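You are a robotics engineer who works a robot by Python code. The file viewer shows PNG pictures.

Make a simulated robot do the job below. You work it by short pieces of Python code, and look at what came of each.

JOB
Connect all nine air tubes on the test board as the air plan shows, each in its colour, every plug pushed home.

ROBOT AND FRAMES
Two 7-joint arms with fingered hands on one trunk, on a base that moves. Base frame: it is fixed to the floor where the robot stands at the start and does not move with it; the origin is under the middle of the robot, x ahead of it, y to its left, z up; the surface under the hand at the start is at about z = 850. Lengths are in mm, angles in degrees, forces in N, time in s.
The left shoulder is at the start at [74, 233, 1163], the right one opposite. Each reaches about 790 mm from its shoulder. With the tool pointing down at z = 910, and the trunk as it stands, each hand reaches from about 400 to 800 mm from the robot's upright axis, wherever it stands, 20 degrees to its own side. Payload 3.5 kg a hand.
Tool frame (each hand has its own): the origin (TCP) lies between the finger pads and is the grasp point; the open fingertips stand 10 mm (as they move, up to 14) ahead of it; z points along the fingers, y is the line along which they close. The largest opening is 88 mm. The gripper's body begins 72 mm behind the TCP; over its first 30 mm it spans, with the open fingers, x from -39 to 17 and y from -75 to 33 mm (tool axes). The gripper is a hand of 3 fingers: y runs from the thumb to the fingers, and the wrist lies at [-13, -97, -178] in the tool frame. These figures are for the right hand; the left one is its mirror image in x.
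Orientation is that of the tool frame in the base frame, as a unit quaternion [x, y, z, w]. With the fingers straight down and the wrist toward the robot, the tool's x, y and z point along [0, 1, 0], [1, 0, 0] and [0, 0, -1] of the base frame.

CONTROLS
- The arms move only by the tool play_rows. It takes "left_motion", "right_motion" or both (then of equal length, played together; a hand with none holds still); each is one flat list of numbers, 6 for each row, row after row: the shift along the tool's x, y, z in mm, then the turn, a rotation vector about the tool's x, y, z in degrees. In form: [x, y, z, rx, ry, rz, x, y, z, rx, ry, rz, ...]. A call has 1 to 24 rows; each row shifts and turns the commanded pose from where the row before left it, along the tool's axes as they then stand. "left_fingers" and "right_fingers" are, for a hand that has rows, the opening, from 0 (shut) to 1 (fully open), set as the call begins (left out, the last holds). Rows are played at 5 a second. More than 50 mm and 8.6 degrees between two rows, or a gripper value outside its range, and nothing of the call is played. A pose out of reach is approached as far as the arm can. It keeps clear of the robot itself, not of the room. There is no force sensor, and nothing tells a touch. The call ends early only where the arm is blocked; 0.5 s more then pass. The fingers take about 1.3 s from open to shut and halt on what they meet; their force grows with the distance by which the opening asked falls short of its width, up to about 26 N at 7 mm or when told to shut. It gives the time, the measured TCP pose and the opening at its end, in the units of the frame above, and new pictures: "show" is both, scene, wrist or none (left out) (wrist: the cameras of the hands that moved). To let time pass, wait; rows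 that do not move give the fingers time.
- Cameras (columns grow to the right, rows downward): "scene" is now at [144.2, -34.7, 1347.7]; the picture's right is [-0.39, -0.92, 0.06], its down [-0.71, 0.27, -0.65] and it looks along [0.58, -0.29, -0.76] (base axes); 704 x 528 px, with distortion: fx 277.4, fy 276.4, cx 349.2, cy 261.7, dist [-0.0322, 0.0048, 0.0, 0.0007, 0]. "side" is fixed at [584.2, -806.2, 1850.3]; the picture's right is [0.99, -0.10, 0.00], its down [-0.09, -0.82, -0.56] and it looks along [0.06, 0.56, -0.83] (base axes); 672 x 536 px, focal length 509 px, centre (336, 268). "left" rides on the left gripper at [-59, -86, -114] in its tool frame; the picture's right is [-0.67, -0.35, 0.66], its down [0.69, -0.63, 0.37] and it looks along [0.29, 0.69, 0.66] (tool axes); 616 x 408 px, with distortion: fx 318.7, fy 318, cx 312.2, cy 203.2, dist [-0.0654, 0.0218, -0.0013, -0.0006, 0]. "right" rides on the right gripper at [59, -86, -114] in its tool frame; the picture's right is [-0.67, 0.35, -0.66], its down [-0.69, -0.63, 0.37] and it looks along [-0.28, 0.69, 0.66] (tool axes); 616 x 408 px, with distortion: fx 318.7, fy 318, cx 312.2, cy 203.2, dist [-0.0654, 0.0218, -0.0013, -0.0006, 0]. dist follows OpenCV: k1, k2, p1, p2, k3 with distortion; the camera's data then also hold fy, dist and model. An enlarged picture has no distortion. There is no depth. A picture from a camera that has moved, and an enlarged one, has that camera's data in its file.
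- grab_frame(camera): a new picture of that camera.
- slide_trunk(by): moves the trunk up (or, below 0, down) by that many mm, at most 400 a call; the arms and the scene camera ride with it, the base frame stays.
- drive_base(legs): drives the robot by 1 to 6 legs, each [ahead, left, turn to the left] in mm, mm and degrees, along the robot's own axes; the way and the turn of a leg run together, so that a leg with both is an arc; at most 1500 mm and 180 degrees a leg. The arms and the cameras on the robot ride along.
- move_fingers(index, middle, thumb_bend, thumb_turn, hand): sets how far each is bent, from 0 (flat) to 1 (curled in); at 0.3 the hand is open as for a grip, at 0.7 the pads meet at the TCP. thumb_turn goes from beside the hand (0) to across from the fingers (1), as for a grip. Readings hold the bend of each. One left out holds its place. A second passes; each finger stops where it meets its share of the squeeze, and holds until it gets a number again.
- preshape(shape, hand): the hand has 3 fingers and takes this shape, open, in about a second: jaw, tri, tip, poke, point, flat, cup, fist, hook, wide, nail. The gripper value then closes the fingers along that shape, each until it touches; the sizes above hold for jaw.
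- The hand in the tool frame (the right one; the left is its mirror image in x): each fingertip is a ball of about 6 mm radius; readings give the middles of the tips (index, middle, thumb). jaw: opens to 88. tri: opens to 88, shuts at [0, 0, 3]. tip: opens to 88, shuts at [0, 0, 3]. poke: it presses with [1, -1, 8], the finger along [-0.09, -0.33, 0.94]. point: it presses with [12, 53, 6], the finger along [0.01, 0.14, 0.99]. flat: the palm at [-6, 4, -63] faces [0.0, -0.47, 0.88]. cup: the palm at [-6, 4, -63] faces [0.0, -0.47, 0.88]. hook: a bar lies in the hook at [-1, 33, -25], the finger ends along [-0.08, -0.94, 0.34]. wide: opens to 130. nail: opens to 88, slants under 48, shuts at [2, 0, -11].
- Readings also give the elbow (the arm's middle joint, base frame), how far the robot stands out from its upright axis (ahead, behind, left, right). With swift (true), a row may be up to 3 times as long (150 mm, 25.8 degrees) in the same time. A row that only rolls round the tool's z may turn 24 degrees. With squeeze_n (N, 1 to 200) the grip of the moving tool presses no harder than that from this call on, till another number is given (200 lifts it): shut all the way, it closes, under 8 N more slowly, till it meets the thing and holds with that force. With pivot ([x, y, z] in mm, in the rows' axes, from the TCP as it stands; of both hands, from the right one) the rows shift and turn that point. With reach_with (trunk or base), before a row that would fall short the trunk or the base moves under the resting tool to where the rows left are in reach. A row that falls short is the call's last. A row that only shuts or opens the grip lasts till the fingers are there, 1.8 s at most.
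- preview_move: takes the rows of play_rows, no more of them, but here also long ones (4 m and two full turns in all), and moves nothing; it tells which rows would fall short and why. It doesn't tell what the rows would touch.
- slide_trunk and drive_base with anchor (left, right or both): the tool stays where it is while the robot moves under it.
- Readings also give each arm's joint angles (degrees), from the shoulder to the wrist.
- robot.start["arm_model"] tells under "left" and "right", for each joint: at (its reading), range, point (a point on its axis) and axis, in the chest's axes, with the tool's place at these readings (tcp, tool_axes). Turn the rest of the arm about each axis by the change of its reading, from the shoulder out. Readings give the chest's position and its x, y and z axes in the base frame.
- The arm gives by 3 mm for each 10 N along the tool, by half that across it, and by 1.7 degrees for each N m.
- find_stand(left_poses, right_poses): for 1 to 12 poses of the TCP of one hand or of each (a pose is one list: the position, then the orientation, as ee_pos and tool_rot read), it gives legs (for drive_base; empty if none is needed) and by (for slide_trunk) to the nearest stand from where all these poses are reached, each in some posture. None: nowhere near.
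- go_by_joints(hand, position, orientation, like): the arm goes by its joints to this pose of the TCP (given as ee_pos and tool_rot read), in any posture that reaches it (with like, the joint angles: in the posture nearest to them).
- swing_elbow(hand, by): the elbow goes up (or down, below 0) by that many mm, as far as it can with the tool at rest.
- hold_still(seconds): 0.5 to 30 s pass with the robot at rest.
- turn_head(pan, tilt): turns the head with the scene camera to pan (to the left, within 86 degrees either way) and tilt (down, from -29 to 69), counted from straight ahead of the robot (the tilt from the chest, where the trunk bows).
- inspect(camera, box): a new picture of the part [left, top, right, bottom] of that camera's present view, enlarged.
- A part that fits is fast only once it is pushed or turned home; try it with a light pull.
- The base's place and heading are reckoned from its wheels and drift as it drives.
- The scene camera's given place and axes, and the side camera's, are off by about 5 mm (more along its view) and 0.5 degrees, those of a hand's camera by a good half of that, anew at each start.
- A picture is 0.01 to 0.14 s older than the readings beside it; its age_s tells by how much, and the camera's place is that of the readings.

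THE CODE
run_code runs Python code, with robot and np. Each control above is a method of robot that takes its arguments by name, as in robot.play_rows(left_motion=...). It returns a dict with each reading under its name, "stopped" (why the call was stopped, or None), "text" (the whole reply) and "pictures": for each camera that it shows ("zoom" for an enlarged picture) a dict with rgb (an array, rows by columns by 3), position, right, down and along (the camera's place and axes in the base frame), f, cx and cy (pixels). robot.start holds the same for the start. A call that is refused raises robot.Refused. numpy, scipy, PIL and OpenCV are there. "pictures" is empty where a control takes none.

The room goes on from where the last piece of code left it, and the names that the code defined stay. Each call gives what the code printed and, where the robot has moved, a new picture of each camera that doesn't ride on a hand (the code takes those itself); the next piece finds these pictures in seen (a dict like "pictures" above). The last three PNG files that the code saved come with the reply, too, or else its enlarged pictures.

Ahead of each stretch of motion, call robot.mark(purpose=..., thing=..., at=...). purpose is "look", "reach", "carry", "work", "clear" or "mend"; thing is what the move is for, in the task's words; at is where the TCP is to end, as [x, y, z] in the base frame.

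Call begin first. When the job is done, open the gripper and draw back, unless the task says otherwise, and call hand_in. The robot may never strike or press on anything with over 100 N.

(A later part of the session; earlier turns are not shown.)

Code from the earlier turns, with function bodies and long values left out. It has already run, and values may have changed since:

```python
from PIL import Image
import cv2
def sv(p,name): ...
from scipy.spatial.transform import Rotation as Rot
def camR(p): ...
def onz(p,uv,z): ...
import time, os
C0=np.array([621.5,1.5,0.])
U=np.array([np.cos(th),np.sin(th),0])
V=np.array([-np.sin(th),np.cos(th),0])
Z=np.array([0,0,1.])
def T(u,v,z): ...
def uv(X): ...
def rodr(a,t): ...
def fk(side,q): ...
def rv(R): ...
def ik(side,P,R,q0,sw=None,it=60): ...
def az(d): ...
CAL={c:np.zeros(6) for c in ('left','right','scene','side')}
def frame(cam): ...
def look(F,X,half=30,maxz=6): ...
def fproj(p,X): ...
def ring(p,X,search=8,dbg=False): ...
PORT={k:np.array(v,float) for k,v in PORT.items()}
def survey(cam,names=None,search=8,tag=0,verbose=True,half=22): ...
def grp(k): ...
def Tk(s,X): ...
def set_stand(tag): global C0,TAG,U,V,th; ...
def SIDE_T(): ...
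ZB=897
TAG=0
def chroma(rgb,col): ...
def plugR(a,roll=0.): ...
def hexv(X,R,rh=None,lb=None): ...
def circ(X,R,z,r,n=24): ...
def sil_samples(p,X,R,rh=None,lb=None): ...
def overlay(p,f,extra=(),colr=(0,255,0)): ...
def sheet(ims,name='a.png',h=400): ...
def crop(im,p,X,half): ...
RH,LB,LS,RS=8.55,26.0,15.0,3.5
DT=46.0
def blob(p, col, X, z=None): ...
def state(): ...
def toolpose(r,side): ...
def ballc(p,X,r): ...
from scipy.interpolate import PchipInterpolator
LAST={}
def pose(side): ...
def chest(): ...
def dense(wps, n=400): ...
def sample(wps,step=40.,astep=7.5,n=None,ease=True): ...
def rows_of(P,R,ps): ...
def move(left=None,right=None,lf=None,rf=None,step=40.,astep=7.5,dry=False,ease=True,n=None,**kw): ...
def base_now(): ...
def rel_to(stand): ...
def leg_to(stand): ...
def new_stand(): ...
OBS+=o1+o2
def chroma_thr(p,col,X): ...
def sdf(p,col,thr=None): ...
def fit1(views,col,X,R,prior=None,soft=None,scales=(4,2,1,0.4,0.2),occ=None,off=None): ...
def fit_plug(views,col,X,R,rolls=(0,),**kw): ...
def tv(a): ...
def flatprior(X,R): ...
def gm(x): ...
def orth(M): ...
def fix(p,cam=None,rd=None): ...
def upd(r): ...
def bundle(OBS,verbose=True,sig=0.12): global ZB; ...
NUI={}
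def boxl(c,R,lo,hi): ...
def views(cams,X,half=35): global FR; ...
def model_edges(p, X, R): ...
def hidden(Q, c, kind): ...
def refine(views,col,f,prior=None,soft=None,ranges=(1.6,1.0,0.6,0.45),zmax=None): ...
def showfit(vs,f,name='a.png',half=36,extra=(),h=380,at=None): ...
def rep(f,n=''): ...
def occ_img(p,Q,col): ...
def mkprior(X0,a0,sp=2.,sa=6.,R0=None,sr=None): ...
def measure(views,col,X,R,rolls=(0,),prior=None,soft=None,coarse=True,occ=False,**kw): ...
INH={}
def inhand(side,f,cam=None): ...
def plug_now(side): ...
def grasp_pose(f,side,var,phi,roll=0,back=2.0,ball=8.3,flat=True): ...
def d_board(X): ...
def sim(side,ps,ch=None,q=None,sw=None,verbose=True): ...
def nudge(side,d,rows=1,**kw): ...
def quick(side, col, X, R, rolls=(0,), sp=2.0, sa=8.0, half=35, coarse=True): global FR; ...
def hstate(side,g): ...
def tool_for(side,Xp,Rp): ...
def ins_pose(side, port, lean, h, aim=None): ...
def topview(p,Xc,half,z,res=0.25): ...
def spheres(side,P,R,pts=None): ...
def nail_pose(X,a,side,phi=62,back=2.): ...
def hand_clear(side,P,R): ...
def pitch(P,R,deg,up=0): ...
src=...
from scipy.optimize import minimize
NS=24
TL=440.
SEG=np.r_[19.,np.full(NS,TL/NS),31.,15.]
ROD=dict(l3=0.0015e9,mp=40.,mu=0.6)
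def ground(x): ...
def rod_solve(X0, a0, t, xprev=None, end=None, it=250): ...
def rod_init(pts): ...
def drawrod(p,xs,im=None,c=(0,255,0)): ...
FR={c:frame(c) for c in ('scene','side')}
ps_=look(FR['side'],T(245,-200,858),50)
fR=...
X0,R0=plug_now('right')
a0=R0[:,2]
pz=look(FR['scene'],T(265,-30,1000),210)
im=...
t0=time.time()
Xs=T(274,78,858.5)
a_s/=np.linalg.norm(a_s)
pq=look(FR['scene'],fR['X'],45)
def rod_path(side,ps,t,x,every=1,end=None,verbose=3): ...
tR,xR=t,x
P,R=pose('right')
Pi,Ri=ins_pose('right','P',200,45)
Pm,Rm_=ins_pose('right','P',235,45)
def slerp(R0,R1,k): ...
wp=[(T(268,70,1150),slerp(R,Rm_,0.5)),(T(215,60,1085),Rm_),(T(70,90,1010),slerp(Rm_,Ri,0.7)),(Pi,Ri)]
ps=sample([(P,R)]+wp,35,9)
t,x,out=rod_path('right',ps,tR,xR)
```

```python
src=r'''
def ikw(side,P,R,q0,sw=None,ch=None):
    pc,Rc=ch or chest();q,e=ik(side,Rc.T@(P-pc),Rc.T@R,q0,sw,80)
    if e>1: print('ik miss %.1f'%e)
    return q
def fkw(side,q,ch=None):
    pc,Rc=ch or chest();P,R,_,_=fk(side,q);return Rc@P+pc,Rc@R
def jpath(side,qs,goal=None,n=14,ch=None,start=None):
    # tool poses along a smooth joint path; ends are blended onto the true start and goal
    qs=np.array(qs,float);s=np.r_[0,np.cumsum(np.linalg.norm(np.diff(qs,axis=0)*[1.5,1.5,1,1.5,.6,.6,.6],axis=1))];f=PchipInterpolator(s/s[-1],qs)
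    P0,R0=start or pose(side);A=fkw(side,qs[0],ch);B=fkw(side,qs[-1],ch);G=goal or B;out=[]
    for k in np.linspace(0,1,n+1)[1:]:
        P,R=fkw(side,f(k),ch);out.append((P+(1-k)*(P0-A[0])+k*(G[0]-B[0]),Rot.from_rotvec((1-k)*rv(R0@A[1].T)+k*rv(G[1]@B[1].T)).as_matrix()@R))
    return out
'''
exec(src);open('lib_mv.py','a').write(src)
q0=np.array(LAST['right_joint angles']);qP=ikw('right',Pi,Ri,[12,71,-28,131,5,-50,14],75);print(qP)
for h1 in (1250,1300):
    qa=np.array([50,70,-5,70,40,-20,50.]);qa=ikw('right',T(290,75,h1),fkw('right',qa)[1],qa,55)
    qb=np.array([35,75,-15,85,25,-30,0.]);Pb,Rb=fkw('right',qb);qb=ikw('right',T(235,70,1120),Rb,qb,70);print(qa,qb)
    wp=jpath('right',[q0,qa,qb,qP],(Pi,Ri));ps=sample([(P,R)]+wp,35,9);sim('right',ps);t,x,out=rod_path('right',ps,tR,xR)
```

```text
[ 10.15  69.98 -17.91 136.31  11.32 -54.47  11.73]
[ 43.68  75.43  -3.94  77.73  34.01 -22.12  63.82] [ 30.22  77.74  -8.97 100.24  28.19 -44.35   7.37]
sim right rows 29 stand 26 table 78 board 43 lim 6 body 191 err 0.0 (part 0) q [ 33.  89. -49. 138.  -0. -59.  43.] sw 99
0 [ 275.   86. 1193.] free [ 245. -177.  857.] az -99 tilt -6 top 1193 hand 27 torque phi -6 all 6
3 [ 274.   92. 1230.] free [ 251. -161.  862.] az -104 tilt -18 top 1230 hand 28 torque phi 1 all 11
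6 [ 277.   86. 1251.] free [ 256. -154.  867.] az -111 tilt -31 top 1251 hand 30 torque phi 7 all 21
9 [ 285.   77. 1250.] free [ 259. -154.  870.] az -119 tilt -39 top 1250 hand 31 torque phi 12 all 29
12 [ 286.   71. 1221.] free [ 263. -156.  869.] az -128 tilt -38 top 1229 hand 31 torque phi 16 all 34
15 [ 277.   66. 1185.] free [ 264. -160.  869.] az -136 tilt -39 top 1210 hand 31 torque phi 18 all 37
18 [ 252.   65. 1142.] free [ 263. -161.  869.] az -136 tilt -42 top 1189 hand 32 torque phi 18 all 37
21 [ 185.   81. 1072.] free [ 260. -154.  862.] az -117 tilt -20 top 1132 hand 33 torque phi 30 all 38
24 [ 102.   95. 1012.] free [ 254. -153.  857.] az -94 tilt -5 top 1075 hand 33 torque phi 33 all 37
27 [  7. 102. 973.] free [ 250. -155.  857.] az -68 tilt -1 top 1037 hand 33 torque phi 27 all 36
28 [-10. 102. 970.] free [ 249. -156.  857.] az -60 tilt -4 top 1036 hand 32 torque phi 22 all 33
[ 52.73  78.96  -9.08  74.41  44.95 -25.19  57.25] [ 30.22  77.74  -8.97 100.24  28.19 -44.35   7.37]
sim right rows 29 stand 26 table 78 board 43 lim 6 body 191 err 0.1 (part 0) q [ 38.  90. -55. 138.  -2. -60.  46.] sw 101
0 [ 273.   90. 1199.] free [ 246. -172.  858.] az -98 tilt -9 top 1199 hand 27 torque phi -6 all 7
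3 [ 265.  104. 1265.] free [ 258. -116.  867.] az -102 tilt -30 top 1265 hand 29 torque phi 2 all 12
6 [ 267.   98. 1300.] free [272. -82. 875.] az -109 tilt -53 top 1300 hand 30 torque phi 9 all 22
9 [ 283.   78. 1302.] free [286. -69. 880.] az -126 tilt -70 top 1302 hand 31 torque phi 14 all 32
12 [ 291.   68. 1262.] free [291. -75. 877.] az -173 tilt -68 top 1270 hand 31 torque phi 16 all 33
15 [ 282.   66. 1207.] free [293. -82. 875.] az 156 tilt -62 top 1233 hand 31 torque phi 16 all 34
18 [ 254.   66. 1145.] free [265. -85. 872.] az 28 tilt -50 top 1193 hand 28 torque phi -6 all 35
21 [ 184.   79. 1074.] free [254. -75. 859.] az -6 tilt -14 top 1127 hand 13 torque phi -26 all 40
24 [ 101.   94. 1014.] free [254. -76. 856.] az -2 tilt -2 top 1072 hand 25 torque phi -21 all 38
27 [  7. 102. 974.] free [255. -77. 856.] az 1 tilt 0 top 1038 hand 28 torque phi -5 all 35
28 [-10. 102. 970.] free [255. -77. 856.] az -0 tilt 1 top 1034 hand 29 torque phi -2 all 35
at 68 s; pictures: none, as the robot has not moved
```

```python
qa=np.array([50,70,-5,70,40,-20,50.]);qa=ikw('right',T(290,75,1280),fkw('right',qa)[1],qa,55)
qb=np.array([35,75,-15,85,25,-30,0.]);Pb,Rb=fkw('right',qb);qb=ikw('right',T(245,70,1140),Rb,qb,70)
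wp=jpath('right',[q0,qa,qb]);ps=sample([(P,R)]+wp,30,8);sim('right',ps);t,x,out=rod_path('right',ps,tR,xR,verbose=5)
r=move(right=wp,step=25,astep=7,rf=0.0,squeeze_n=16)
print(LAST['time_s'],LAST['right_grip_width'],LAST['right_fingertips'],LAST['right_bend'])
p3,g3=quick('right','r',*plug_now('right'),rolls=(0,15,-15),sa=20);hstate('right',g3);showfit([p3],g3)
```

```text
sim right rows 23 stand 162 table 121 board 83 lim 45 body 290 err 0.2 (part 24) q [ 56.  96. -48.  99.  19. -37.  35.] sw 94
0 [ 274.   87. 1196.] free [ 245. -175.  858.] az -99 tilt -7 top 1196 hand 27 torque phi -6 all 7
5 [ 269.   96. 1270.] free [ 260. -123.  869.] az -106 tilt -35 top 1270 hand 29 torque phi 5 all 16
10 [ 282.   77. 1283.] free [ 270. -111.  876.] az -121 tilt -56 top 1283 hand 31 torque phi 12 all 30
15 [ 283.   70. 1235.] free [ 275. -116.  875.] az -146 tilt -57 top 1249 hand 31 torque phi 16 all 36
20 [ 252.   71. 1163.] free [ 274. -122.  875.] az -162 tilt -62 top 1209 hand 31 torque phi 15 all 35
22 [ 238.   68. 1137.] free [ 243. -118.  870.] az -23 tilt -42 top 1188 hand 25 torque phi -18 all 39
right at [ 244.79   69.03 1139.5 ] miss [-0.2  -0.91 -0.62] 0.41 deg grip 6.9 q [ 54  96 -46 100  21 -38  33] elbow [ -53. -291. 1193.]
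74.1 6.9 [[3.1, 8.4, -9.8], [-7.3, -1.5, -49.1], [1.5, -13.2, -11.3]] [0.74, 1.0, 0.5, 1.0]
  centre [ 4.63 -2.25 -4.79] phi 82.8 yaw 1.2 off-flat 29 tips in plug [[-0.3, 11.7, -1.9], [10.2, -7.2, -4.1]] inl 0.90 n 30
at 74 s; pictures: scene, side, a.png
```

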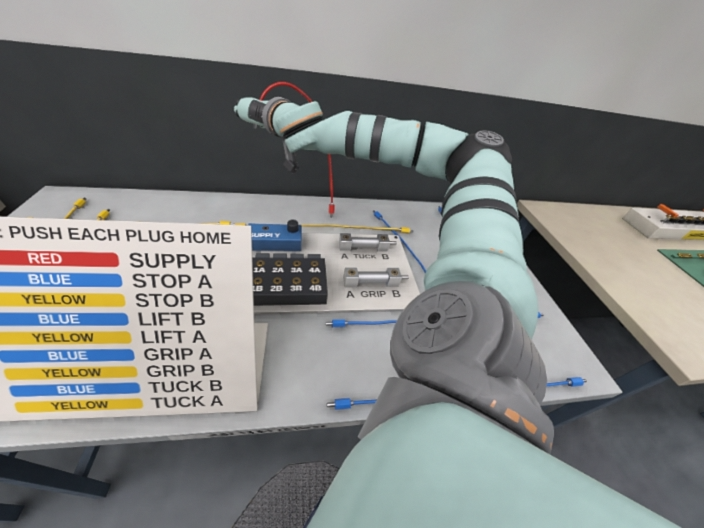

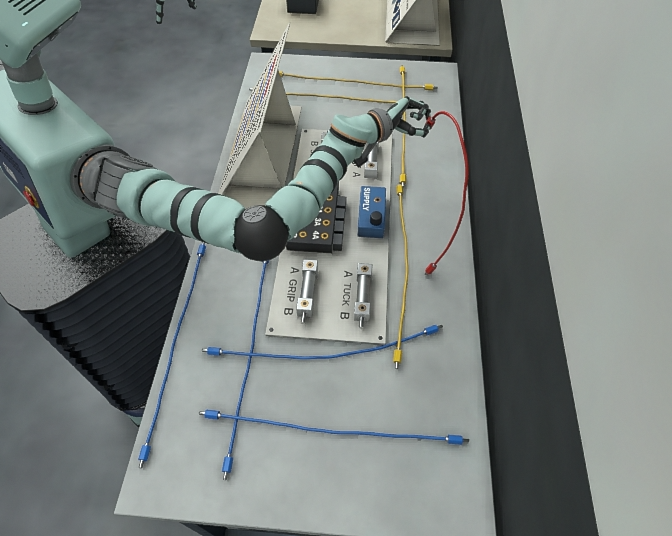

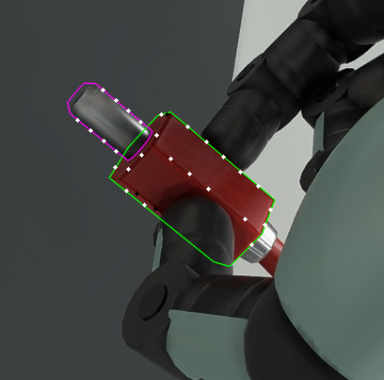

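```python
def ins_pose(side,port,lean,h,phi=None,aim=None):
    # tool pose: the held plug's tip h above the port; the hand is set as if the plug lay at phi (default: as measured, upright)
    c,Rh=INH[side];a=Rh[:,2].copy();z=np.array([0,0,1.]);tip=c+a*(LB/2+LS)
    if phi is not None:
        k=np.hypot(a[0],a[2]);a=np.array([np.sign(a[0])*np.sin(np.radians(phi))*k,a[1],np.cos(np.radians(phi))*k])
    e=z-a*(a@z);e/=np.linalg.norm(e)
    hd=-az(lean);R=np.array([-Z,hd,np.cross(-Z,hd)]).T@np.array([a,e,np.cross(a,e)])
    return (T(*PORT[port]) if aim is None else aim)+Z*h-R@tip,R
FR['side']=frame('side');ps_=look(FR['side'],T(280,-120,875),50);c=blob(ps_,'r',T(280,-120,875));XR=onz(ps_,c,876);print(uv(XR))
X0,R0=plug_now('right');a0=R0[:,2]
t=rod_init([X0,X0-a0*60,T(335,10,1150),T(335,-70,1000),XR]);t,x=rod_solve(X0,a0,t,end=(XR,(az(-135)*0.55-Z*0.83)),it=600);t,x=rod_solve(X0,a0,t,x,it=400)
Image.fromarray(drawrod(FR['side'],[x])[80:300,330:520]).resize((570,660)).save('a.png')
P,R=pose('right');q0=np.array(LAST['right_joint angles'])
Pi,Ri=ins_pose('right','P',198,45,76);qP=ikw('right',Pi,Ri,[33,89,-49,138,0,-59,43],95);print(qP)
Pm=T(100,85,1045);qm=ikw('right',Pm,slerp(R,Ri,0.65),(q0+qP)/2,95)
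wp=jpath('right',[q0,qm,qP],(Pi,Ri),8);ps=sample([(P,R)]+wp,30,8);sim('right',ps);t2,x2,out=rod_path('right',ps,t,x,verbose=2)
print('seated',hand_clear('right',Pi-Z*60,Ri))
```

```text
[ 274.88 -121.43  876.  ]
[ 29.53  84.82 -45.52 137.57  -0.13 -63.29  33.26]
sim right rows 12 stand 22 table 73 board 40 lim 6 body 185 err 0.0 (part 0) q [ 35.  87. -53. 138.  -1. -65.  38.] sw 99
0 [ 227.   70. 1128.] free [ 281. -118.  866.] az -138 tilt -32 top 1175 hand 39 torque phi 30 all 38
2 [ 186.   72. 1091.] free [ 278. -113.  861.] az -124 tilt -18 top 1140 hand 40 torque phi 35 all 38
4 [ 145.   72. 1053.] free [ 275. -112.  857.] az -109 tilt -6 top 1105 hand 40 torque phi 37 all 37
6 [  93.   83. 1037.] free [ 272. -112.  856.] az -91 tilt -5 top 1091 hand 40 torque phi 36 all 37
8 [  48.   93. 1011.] free [ 270. -113.  856.] az -80 tilt -3 top 1067 hand 40 torque phi 35 all 37
10 [  5. 101. 977.] free [ 271. -113.  857.] az -70 tilt 0 top 1035 hand 40 torque phi 33 all 36
11 [ -7. 103. 969.] free [ 271. -113.  857.] az -65 tilt 0 top 1028 hand 39 torque phi 33 all 36
seated board 8 (part 14) stand 26
at 74 s; pictures: a.png
```

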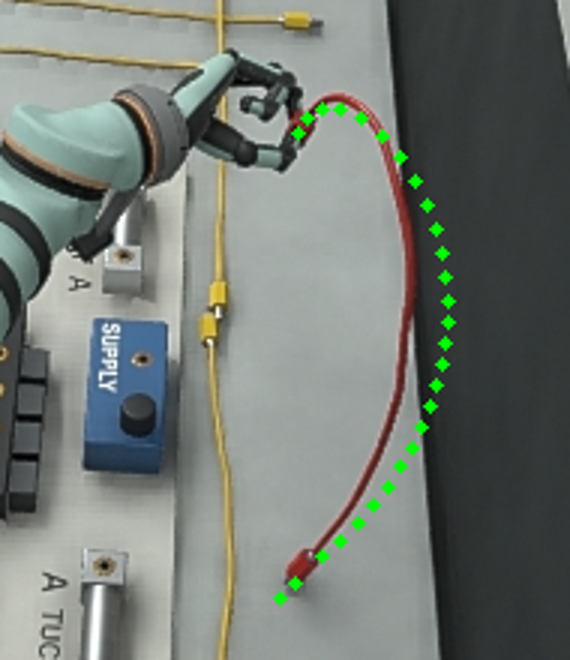

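```python
Pi,Ri=ins_pose('right','P',199,55,76);qP=ikw('right',Pi,Ri,qP,95)
wp=jpath('right',[q0,qm,qP],(Pi,Ri),8)
print(robot.preview_move(right_motion=rows_of(P,R,sample([(P,R)]+wp,45,8)+[(Pi-Z*70,Ri)]))['text'][:300])
r=move(right=wp,step=22,astep=6)
print(LAST['time_s'],LAST['right_grip_width'],LAST['right_fingertips'],LAST['right_bend'])
p3,g3=quick('right','r',*plug_now('right'),rolls=(0,15,-15),sa=20);hstate('right',g3);rep(g3);showfit([p3],g3)
FR['right']=frame('right');sv(FR['right'],'b.png')
```

```text
every row is in reach
right fingertips at the last pose, as now bent (base frame): [[628.0, 111.0, 911.0], [594.0, 96.0, 930.0], [631.0, 90.0, 913.0]]
right at [ -1.92 106.5  981.4 ] miss [ 0.15 -0.73 -1.23] 0.33 deg grip 7.8 q [ 36  89 -52 139  -1 -63  38] elbow [ -55. -302. 1135.]
78.2 7.8 [[3.0, 7.8, -11.1], [-7.3, -1.5, -49.1], [3.2, -13.6, -10.6]] [0.74, 1.0, 0.5, 1.0]
  centre [ 5.51 -1.86 -5.45] phi 92.7 yaw 2.2 off-flat 24 tips in plug [[10.3, 4.7, -1.9], [-2.3, -12.6, -2.5]] inl 0.90 n 29
 [ -7.52 102.51 977.38] a [-0.276, -0.071, -0.958] tip [-15.25 100.51 950.54] inl 0.90 n 29 sc 11.1 sd [0.91 0.92 0.16] [1.2  0.53 1.13] off [[0.0, 0.0]]
at 78 s; pictures: scene, side, a.png, b.png
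```

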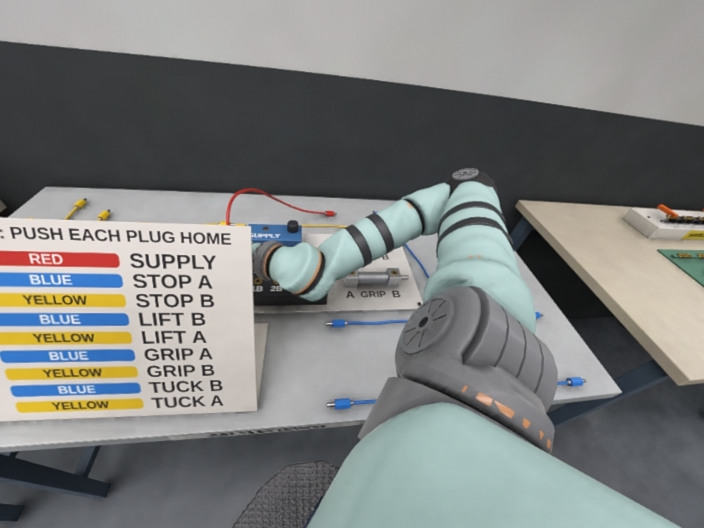

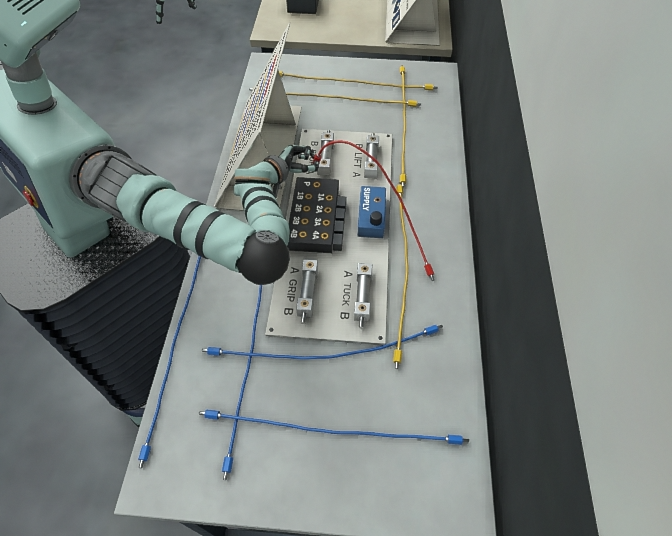

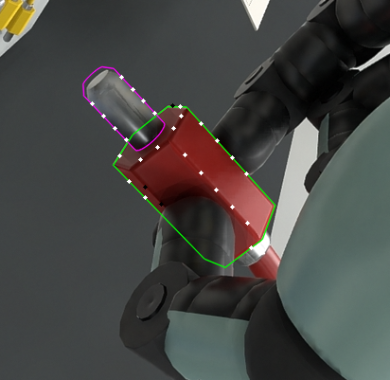

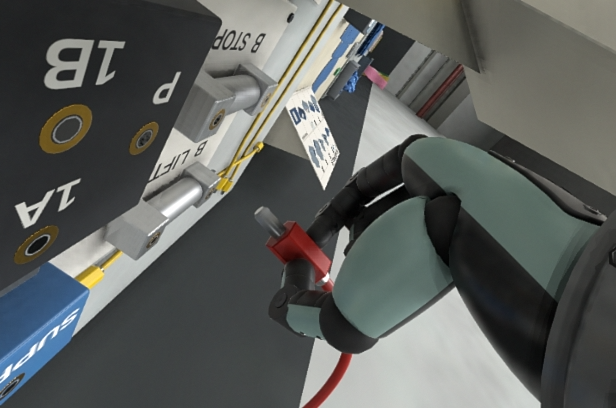

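```python
o=survey('right',['P','1A','1B','STOPA','LIFTA','SUP'],search=7,tag=TAG,half=25)
OBS+=o;e=bundle(OBS);print(NUI[o[0]['p']['grp']])
FR['side']=frame('side');pS=look(FR['side'],g3['X'],40);pW=fix(p3)
g=measure([pW,pS],'r',g3['X'],g3['R'],soft=[0,1.0],prior=mkprior(g3['X'],g3['a'],3,10),occ=True);rep(g)
showfit([pW,pS],g,h=450)
```

```text
right P [-2.66 -4.07] r 8.20 rms 0.03 sc 0.90 n 72
right 1A [-3.85 -2.71] r 8.23 rms 0.04 sc 0.89 n 72
right 1B [-2.1  -2.76] r 8.17 rms 0.02 sc 0.90 n 72
right STOPA [-2.92 -6.25] r 8.27 rms 0.07 sc 0.87 n 72
right LIFTA [-7.17 -6.37] r 8.47 rms 0.12 sc 0.83 n 72
left [ 1.25 -1.98 -0.17 -0.01 -0.16  0.21] sd [0.53 0.46 0.78 0.11 0.12 0.1 ] rms 0.03 max 0.06 n 7
right [-0.16  1.05  3.16  0.1  -0.18  0.05] sd [0.35 0.37 0.68 0.09 0.07 0.07] rms 0.03 max 0.09 n 15
scene [ 1.57 -2.1   0.01 -0.08  0.76  0.28] sd [0.83 0.77 0.75 0.06 0.08 0.08] rms 0.05 max 0.11 n 35
side [-3.03  0.39  0.1  -0.19  0.15 -0.02] sd [1.2  0.74 0.76 0.03 0.05 0.06] rms 0.02 max 0.08 n 18
ZB 895.89 +- 0.46 stand [622.67  -0.68] -10.106145538773303 tips rms 0.35
[ 0.8   0.44  0.08 -0.03  0.01 -0.02]
 [ -7.58 102.62 977.51] a [-0.282, -0.08, -0.956] tip [-15.48 100.38 950.74] inl 0.83 n 46 sc 11.7 sd [0.91 0.92 0.17] [1.24 0.51 1.09] off [[0.0, 0.0], [-0.2, -0.4]]
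at 78 s; pictures: a.png
```

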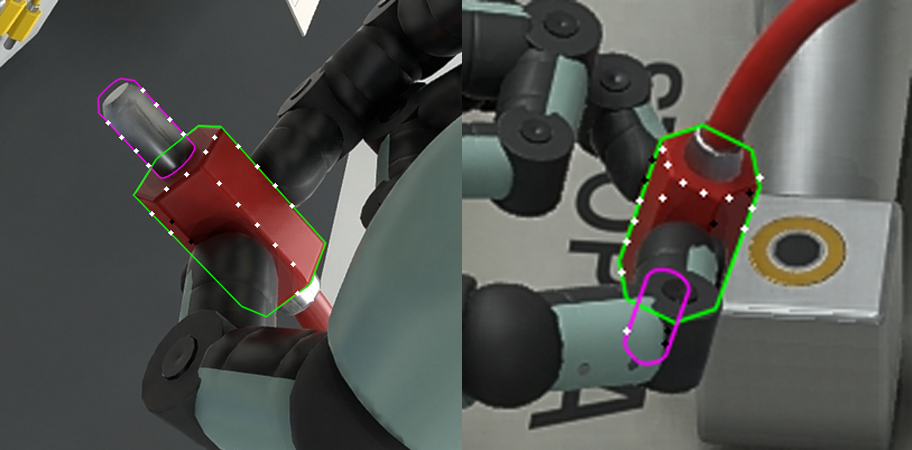

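```python
LS=14.4
src=r'''
def fixn(p):
    cam=p['cam'];keep=CAL[cam];CAL[cam]=keep+NUI.get(p['grp'],0)
    try: return fix(p)
    finally: CAL[cam]=keep
def shift_of(p):
    # where the rings say the hand really is, against its reading
    a,b=fix(p),fixn(p);X=p['tool'][0];return b['position']+camR(b)@(camR(a).T@(X-a['position']))-X
'''
exec(src);open('lib_ba.py','a').write(src)
FR['right']=pW;inhand('right',g);sh=shift_of(pW);print(sh)
Pi,Ri=ins_pose('right','P',199,5,80);Pi=Pi-sh;print(hand_clear('right',Pi-Z*17,Ri))
robot.mark(purpose='work',thing='red tube plug into P',at=[float(x) for x in Pi-Z*19])
r=move(right=[(Pi+Z*15,Ri),(Pi,Ri)],step=14,astep=4)
p3,g3=quick('right','r',*plug_now('right'),sa=10);hstate('right',g3)
o=survey('right',['P','1A','1B'],search=7,tag=TAG,half=25)
if o: OBS+=o;e=bundle(OBS,False);print(NUI[o[0]['p']['grp']])
FR['side']=frame('side');pS=look(FR['side'],g3['tip'],35);pW=fixn(p3)
g=measure([pW,pS],'r',g3['X'],g3['R'],soft=[0,0.5],prior=mkprior(g3['X'],g3['a'],3,10),occ=True);rep(g)
Pp=T(*PORT['P']);print('tip-port',tv(g['tip']-Pp))
showfit([pW,pS],g,h=480,extra=[circ(Pp,np.eye(3),0,4),circ(Pp,np.eye(3),0,8.4)],at=g['tip']+Z*8,half=30)
```

```text
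in hand [ 5.34 -1.58 -5.29] [0.998, 0.032, -0.056]
[-0.09  0.02  0.98]
board 1 (part 0) stand 28
right at [  1.85 107.17 931.8 ] miss [ 0.51 -0.63  0.94] 0.44 deg grip 6.5 q [ 32  82 -57 132 -16 -64  40] elbow [ -55. -296. 1093.]
  centre [ 4.99 -0.69 -4.16] phi 101.5 yaw -4.1 off-flat 25 tips in plug [[10.2, 4.4, -2.1], [-2.9, -14.1, -1.2]] inl 0.86 n 28
 [ -3.31 103.61 927.68] a [-0.294, -0.21, -0.932] tip [-11.38  97.86 902.13] inl 0.76 n 51 sc 11.0 sd [0.55 0.61 0.13] [1.18 0.51 1.15] off [[0.0, 0.0], [-0.5, -0.2]]
tip-port [-1.38 -4.14  6.24]
at 80 s; pictures: scene, side, a.png
```

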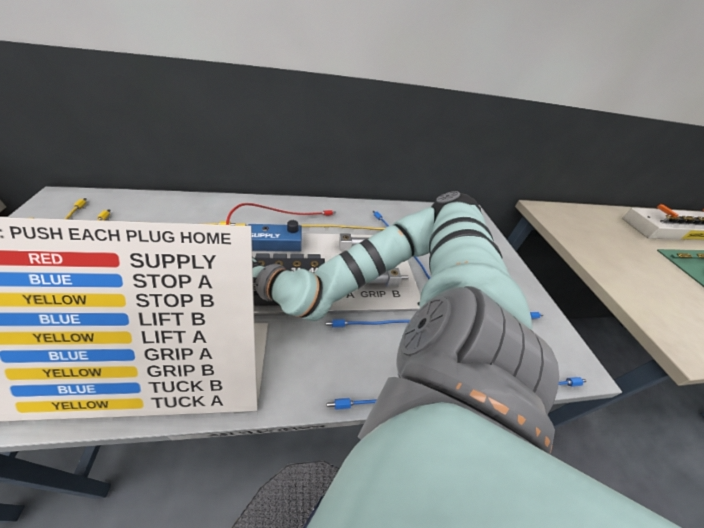

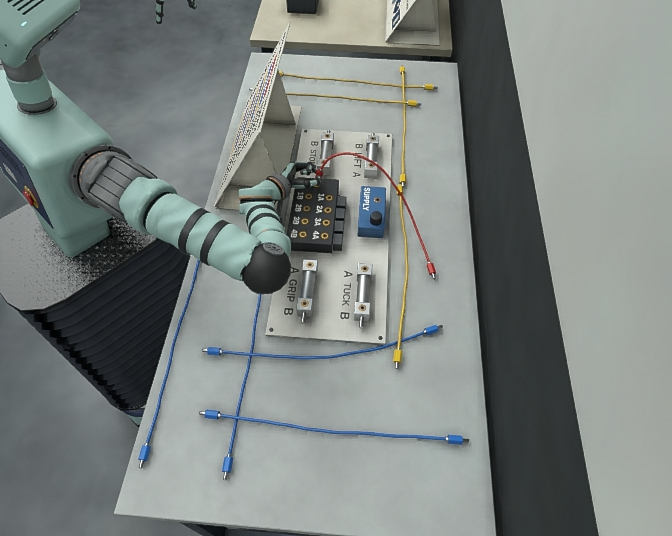

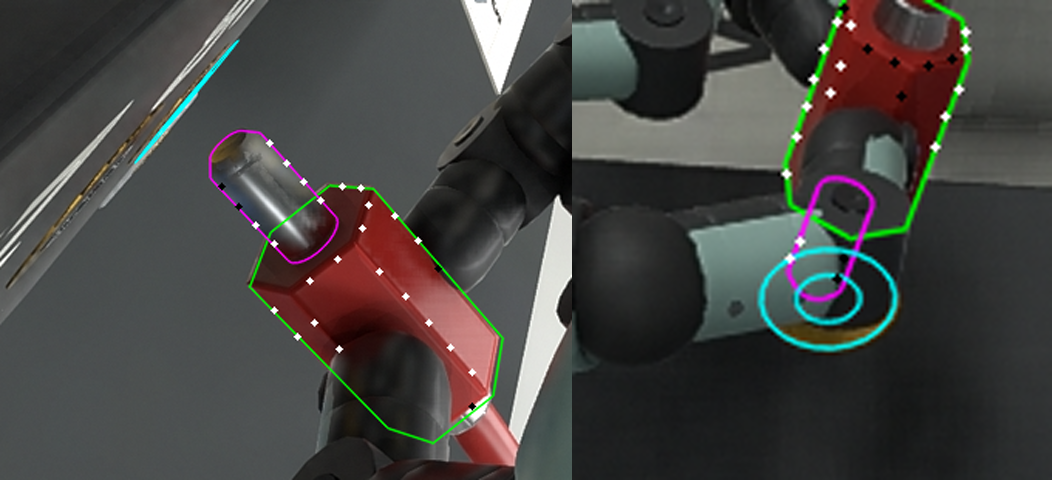

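```python
gb=measure([pS,pW],'r',g['X'],g['R'],soft=[0,0.7],prior=mkprior(g['X'],g['a'],3,10),occ=True,coarse=False);rep(gb);print('tip-port',tv(gb['tip']-Pp))
tip=(g['tip']+gb['tip'])/2;d=Pp-tip;dh=d*[1,1,0];P,R=pose('right')
ps=[(P+dh*0.7+Z*d[2]*0.3,R),(P+dh+Z*(d[2]+2),R),(P+dh+Z*(d[2]+0.5),R),(P+dh+Z*(d[2]-1),R),(P+dh+Z*(d[2]-2.5),R)]
r=upd(robot.play_rows(right_motion=rows_of(P,R,ps)));print(LAST['time_s'],'went',tv(pose('right')[0]-P),'asked',tv(ps[-1][0]-P))
inhand('right',g) if False else None
p3,g3=quick('right','r',*plug_now('right'),sa=10);hstate('right',g3);rep(g3);print('tip-port',tv(g3['tip']-Pp))
pS=look(FR['side'],g3['tip'],35)
showfit([p3,pS],g3,h=480,extra=[circ(Pp,np.eye(3),0,4),circ(Pp,np.eye(3),0,8.4)],at=g3['tip']+Z*12,half=30)
```

```text
[ -3.84 103.81 927.85] a [-0.296, -0.21, -0.932] tip [-11.95  98.05 902.32] inl 0.76 n 51 sc 10.9 sd [0.51 0.72 0.55] [1.17 0.51 1.16] off [[0.0, 0.0], [-0.5, 0.3]]
tip-port [-1.95 -3.95  6.44]
81.0 went [ 1.06  4.86 -9.1 ] asked [ 1.67  4.05 -8.84]
  centre [ 4.34 -2.   -3.36] phi 106.6 yaw 5.6 off-flat -14 tips in plug [[12.2, -3.5, 1.0], [-9.4, -9.6, -1.7]] inl 0.00 n 17
 [ -0.21 108.66 919.09] a [-0.44, -0.089, -0.893] tip [-12.27 106.21 894.61] inl 0.00 n 17 sc 0.0 sd None None off [[0.0, 0.0]]
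tip-port [-2.27  4.21 -1.27]
at 81 s; pictures: scene, side, a.png
```

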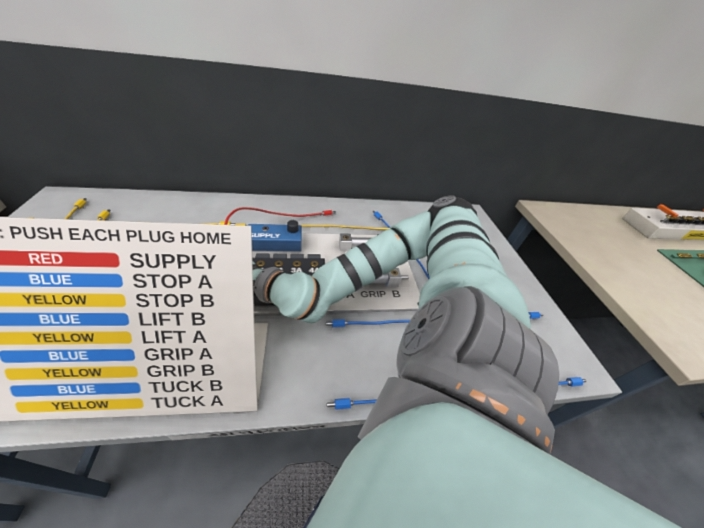

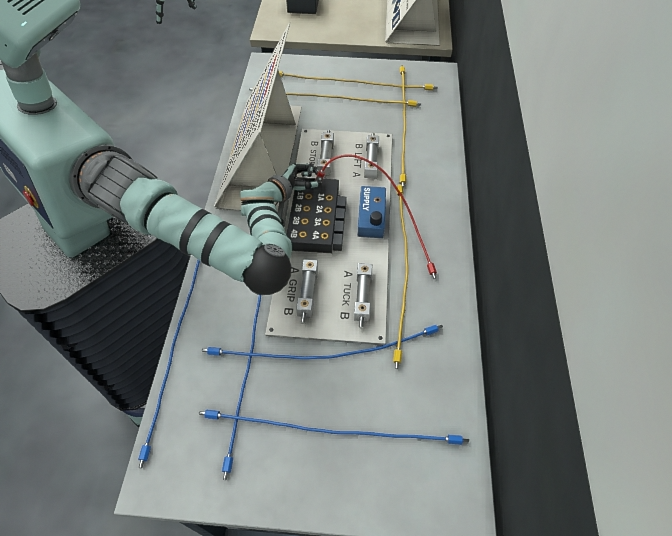

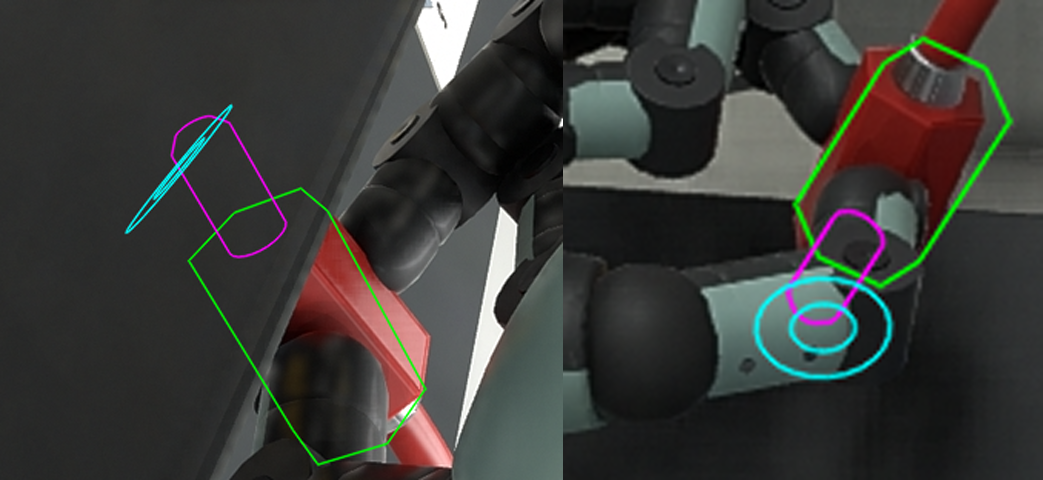

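```python
Pt,Rt=pW['tool'];INH['right']=(Rt.T@(g['X']-Pt),Rt.T@g['R'])
Pt,Rt=p3['tool'];gp=dict(X=Pt+Rt@INH['right'][0],R=Rt@INH['right'][1],off=np.zeros((2,2)))
g5=refine([p3,pS],'r',gp,prior=mkprior(gp['X'],gp['R'][:,2],2,5),soft=[0,0.7],zmax=5,ranges=(2.5,1.6,1.0,0.6));rep(g5);print('tip-port',tv(g5['tip']-Pp),'moved in hand',(g5['X']-gp['X'])@gp['R'])
showfit([p3,pS],gp,h=420,at=gp['X'],half=28);showfit([p3,pS],g5,'b.png',h=420,at=gp['X'],half=28)
```

```text
[ -1.68 108.99 917.97] a [-0.31, -0.199, -0.929] tip [-10.18 103.53 892.5 ] inl 0.86 n 21 sc 4.2 sd [1.38 1.99 0.5 ] [3.45 1.33 1.64] off [[0.0, 0.0], [0.0, -0.0]]
tip-port [-0.18  1.53 -3.39] moved in hand [-0.44  0.83  0.29]
at 81 s; pictures: a.png, b.png
```

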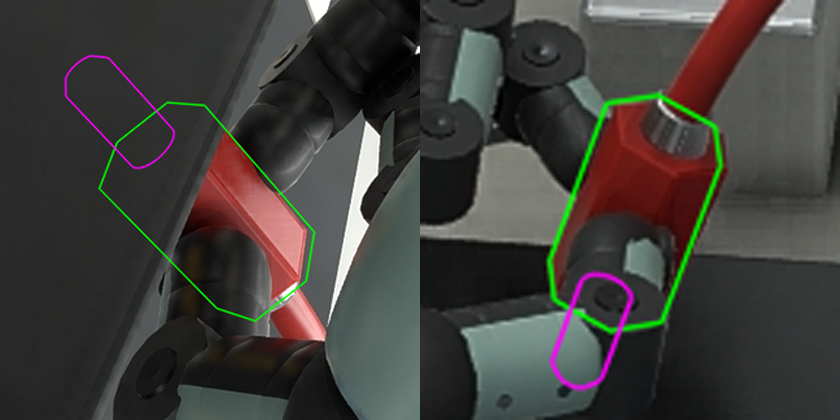

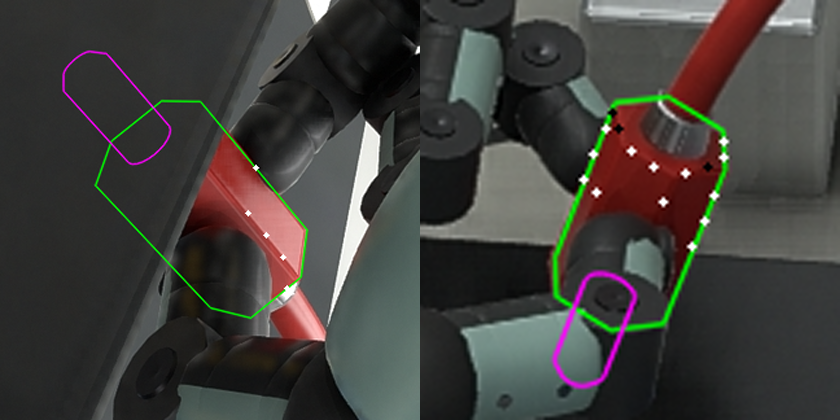

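```python
P,R=pose('right');c=INH['right'][0];Xc=P+R@c
R2=ins_pose('right','P',199,0,75)[1]
Xt=Pp+Z*(LB/2+LS-9.5)+(U*0.2+V*0.5)
ps=[]
for k,kz in ((.25,.1),(.5,.2),(.75,.35),(.92,.55),(1,.8),(1,1)):
    X=Xc+(Xt-Xc)*[k,k,kz];Rk=slerp(R,R2,k);ps.append((X-Rk@c,Rk))
print(hand_clear('right',*ps[-1]),tv(Xt-Xc))
r=upd(robot.play_rows(right_motion=rows_of(P,R,ps)));print(LAST['time_s'],'went',tv(pose('right')[0]-P),'asked',tv(ps[-1][0]-P),LAST['right_fingertips'])
def upright(Rp):
    a=Rp[:,2];ax=np.cross(a,-Z);s=np.linalg.norm(ax);return rodr(ax/s,np.arcsin(s))@Rp if s>1e-6 else Rp
X_,R_=plug_now('right');FR={c:frame(c) for c in ('right','side')};pW=look(FR['right'],X_,35);pS=look(FR['side'],X_,35)
g6=measure([pS,pW],'r',Xt,upright(R_),rolls=(0,15,-15),prior=mkprior(Xt,-Z,2.5,5),soft=[0,1],coarse=False,zmax=8);rep(g6);print('tip-port',tv(g6['tip']-Pp))
showfit([pS,pW],g6,h=450,at=X_,half=30)
```

```text
board 11 (part 14) stand 27 [-7.55 -5.97 -4.79]
82.7 went [-8.  -6.4 -3.3] asked [-7.01 -6.36 -5.19] [[1.8, 9.3, -10.1], [-7.3, -1.5, -49.1], [0.6, -13.2, -10.3]]
 [-10.95  99.08 915.91] a [-0.061, 0.043, -0.997] tip [-12.63 100.27 888.59] inl 0.70 n 20 sc 6.6 sd [1.21 1.34 0.78] [2.34 0.82 1.2 ] off [[0.0, 0.0], [0.5, 0.5]]
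tip-port [-2.63 -1.73 -7.3 ]
at 83 s; pictures: scene, side, a.png
```

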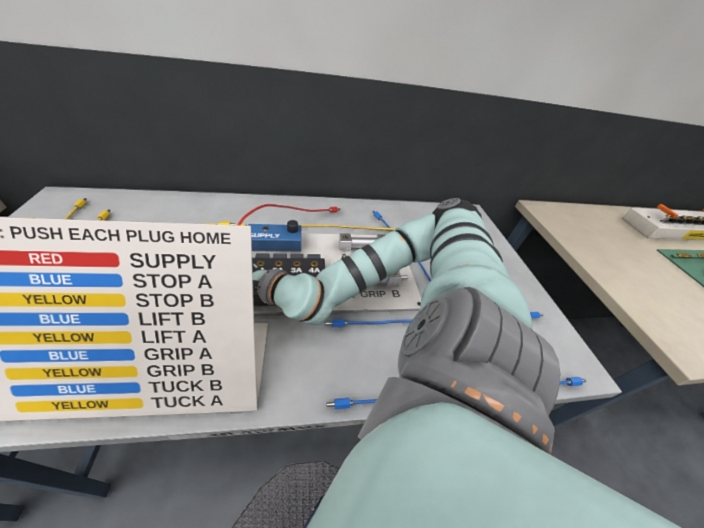

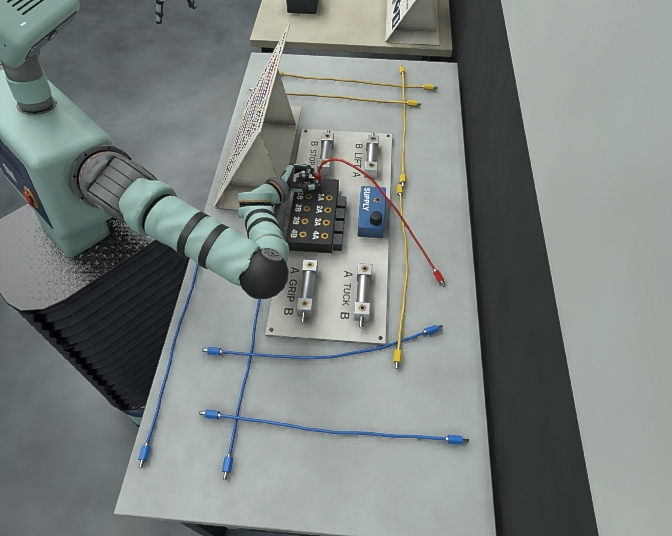

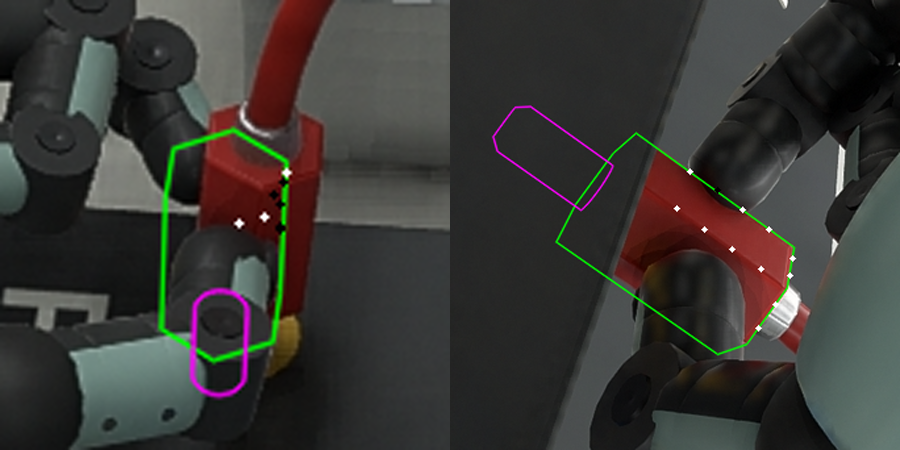

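```python
def boreprior(Pp,sa=8.):
    def pr(X,R):
        a=R[:,2];q=X+a*((Pp[2]-2-X[2])/a[2]);return np.r_[(q-Pp)[:2]/0.4,np.degrees(a[:2])/sa,(X[2]-Pp[2]-19)/10]
    return pr
def seat_fit(vs,col,Pp,soft,tilts=((0,0),),hs=(13,17,21),rolls=(0,20,40),R0=None,**kw):
    best=None
    for tu,tv_ in tilts:
        a=-Z-U*np.radians(tu)-V*np.radians(tv_);a/=np.linalg.norm(a)
        for h in hs:
            for rl in rolls:
                g=refine(vs,col,dict(X=Pp-a*h,R=plugR(a,rl)),boreprior(Pp),soft,ranges=(2.2,1.2,0.6),**kw)
                if g.get('score',0)>(best or {}).get('score',-1): best=g
    g=refine(vs,col,best,boreprior(Pp),soft,ranges=(1.0,0.6,0.45),**kw)
    g['gap']=(g['X']+g['a']*LB/2)[2]-Pp[2];print('gap under the hex %.1f  lean u %.1f v %.1f'%(g['gap'],-np.degrees(g['a']@U),-np.degrees(g['a']@V)),'inl %.2f n %d sc %.1f'%(g['inl'],g['n'],g['score']),g['off'].round(1).tolist());return g
g6=seat_fit([pS,pW],'r',Pp,[0,1],tilts=((0,0),(8,0)),hs=(17,21),zmax=12)
showfit([pS,pW],g6,h=450,at=X_,half=30,extra=[circ(Pp,np.eye(3),0,8.4)])
Pt,Rt=pW['tool'];print('in hand',Rt.T@(g6['X']-Pt),Rt.T@g6['a'])
```

```text
gap under the hex 9.3  lean u 6.6 v 2.3 inl 0.77 n 30 sc 7.9 [[0.0, 0.0], [0.6, -0.7]]
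in hand [ 1.83 -1.91 -2.22] [ 0.99 -0.06  0.13]
at 83 s; pictures: a.png
```

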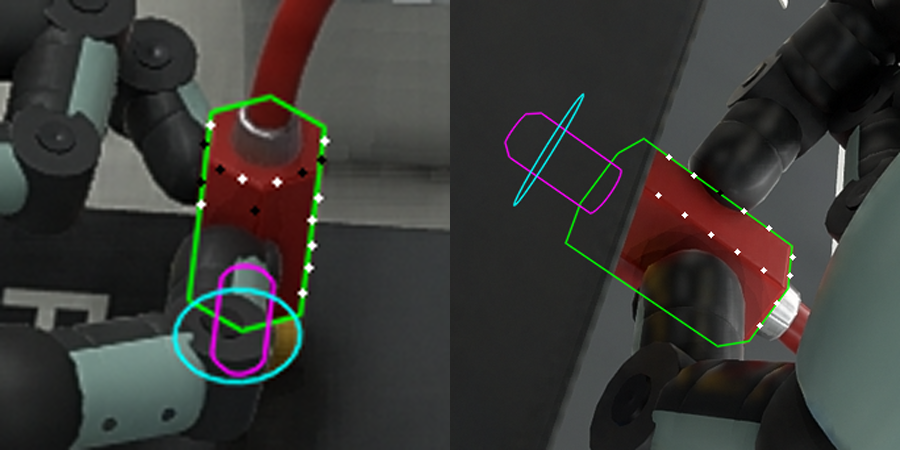

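```python
def seat_now(side,col,port,g0,cams=('side',),soft=None,dh=(0,),**kw):
    Pp=T(*PORT[port]);X=Pp+Z*14
    vs=[look(FR[c] if c=='side' and c in FR else frame(c),X,35) for c in cams]
    h=(g0['X']-Pp)[2];lean=(-np.degrees(g0['a']@U),-np.degrees(g0['a']@V))
    g=seat_fit(vs,col,Pp,soft or [0]+[1]*(len(vs)-1),tilts=(lean,(0,0)),hs=[h+d for d in dh],**kw)
    showfit(vs,g,h=420,at=X+Z*4,half=30,extra=[circ(Pp,np.eye(3),0,8.4)]);return g,vs
nudge('right',-Z*4.5-U*1.5-V*0.5,3)
g7,vs=seat_now('right','r','P',g6,('side','right'),dh=(0,-2,-4),zmax=12)
Pt,Rt=vs[1]['tool'];print('in hand',Rt.T@(g7['X']-Pt),Rt.T@g7['a'])
```

```text
t 84.1 asked [-1.5 -0.5 -4.5] went [ 0.12 -0.69 -4.9 ] at [ -4.96 104.94 914.5 ] grip 6.3 [[1.8, 9.3, -10.1], [0.6, -13.2, -10.3]]
gap under the hex 5.8  lean u 3.7 v 2.3 inl 0.87 n 30 sc 5.7 [[0.0, 0.0], [-1.0, 0.3]]
in hand [ 0.85 -0.8  -3.96] [ 0.98 -0.08  0.18]
at 84 s; pictures: scene, side, a.png
```

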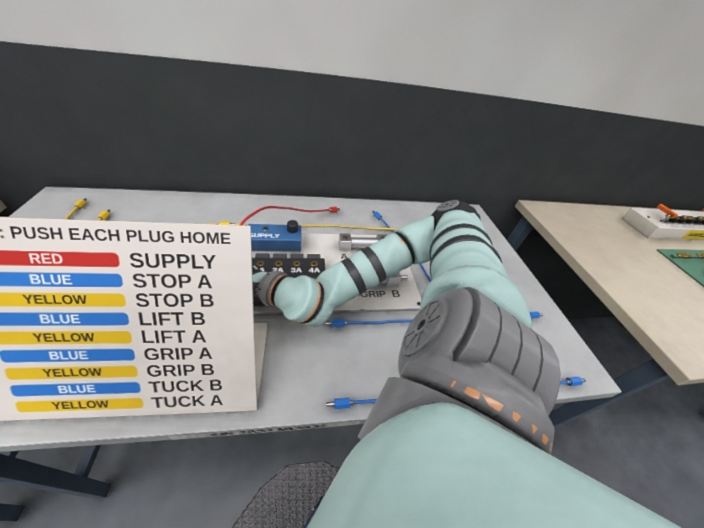

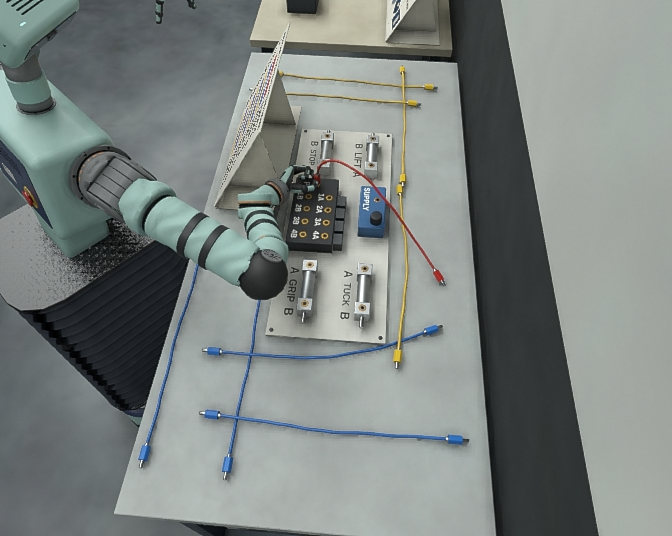

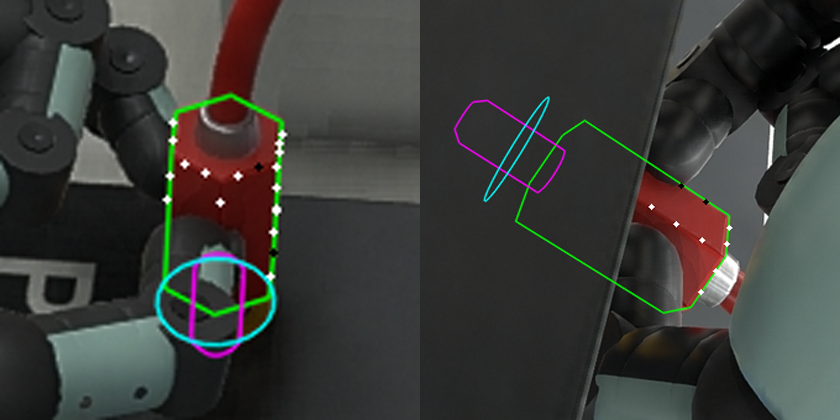

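```python
P,R=pose('right');M=np.array([1.5,-1.5,-6.]);R2=ins_pose('right','P',199,0,71)[1];P2=P+R@M-R2@M-Z*5
print(hand_clear('right',P2,R2))
ps=[(P+(P2-P)*k,slerp(R,R2,k)) for k in (.33,.66,1)]
r=upd(robot.play_rows(right_motion=rows_of(P,R,ps)));print(LAST['time_s'],'went',tv(pose('right')[0]-P),'asked',tv(P2-P),LAST['right_fingertips'])
g8,vs=seat_now('right','r','P',g7,('side','right'),dh=(0,-2.5,-5),zmax=12)
Pt,Rt=vs[1]['tool'];print('in hand',Rt.T@(g8['X']-Pt),Rt.T@g8['a'])
```

```text
board 3 (part 14) stand 28
85.2 went [-1.83 -1.14 -2.4 ] asked [ 0.01 -0.04 -5.48] [[3.4, 8.8, -9.8], [-7.3, -1.5, -49.1], [0.6, -13.2, -10.3]]
gap under the hex 5.3  lean u 3.0 v 1.5 inl 0.63 n 38 sc 7.9 [[0.0, 0.0], [0.1, 0.4]]
in hand [-1.2  -0.49 -2.89] [ 0.96 -0.07  0.27]
at 85 s; pictures: scene, side, a.png
```

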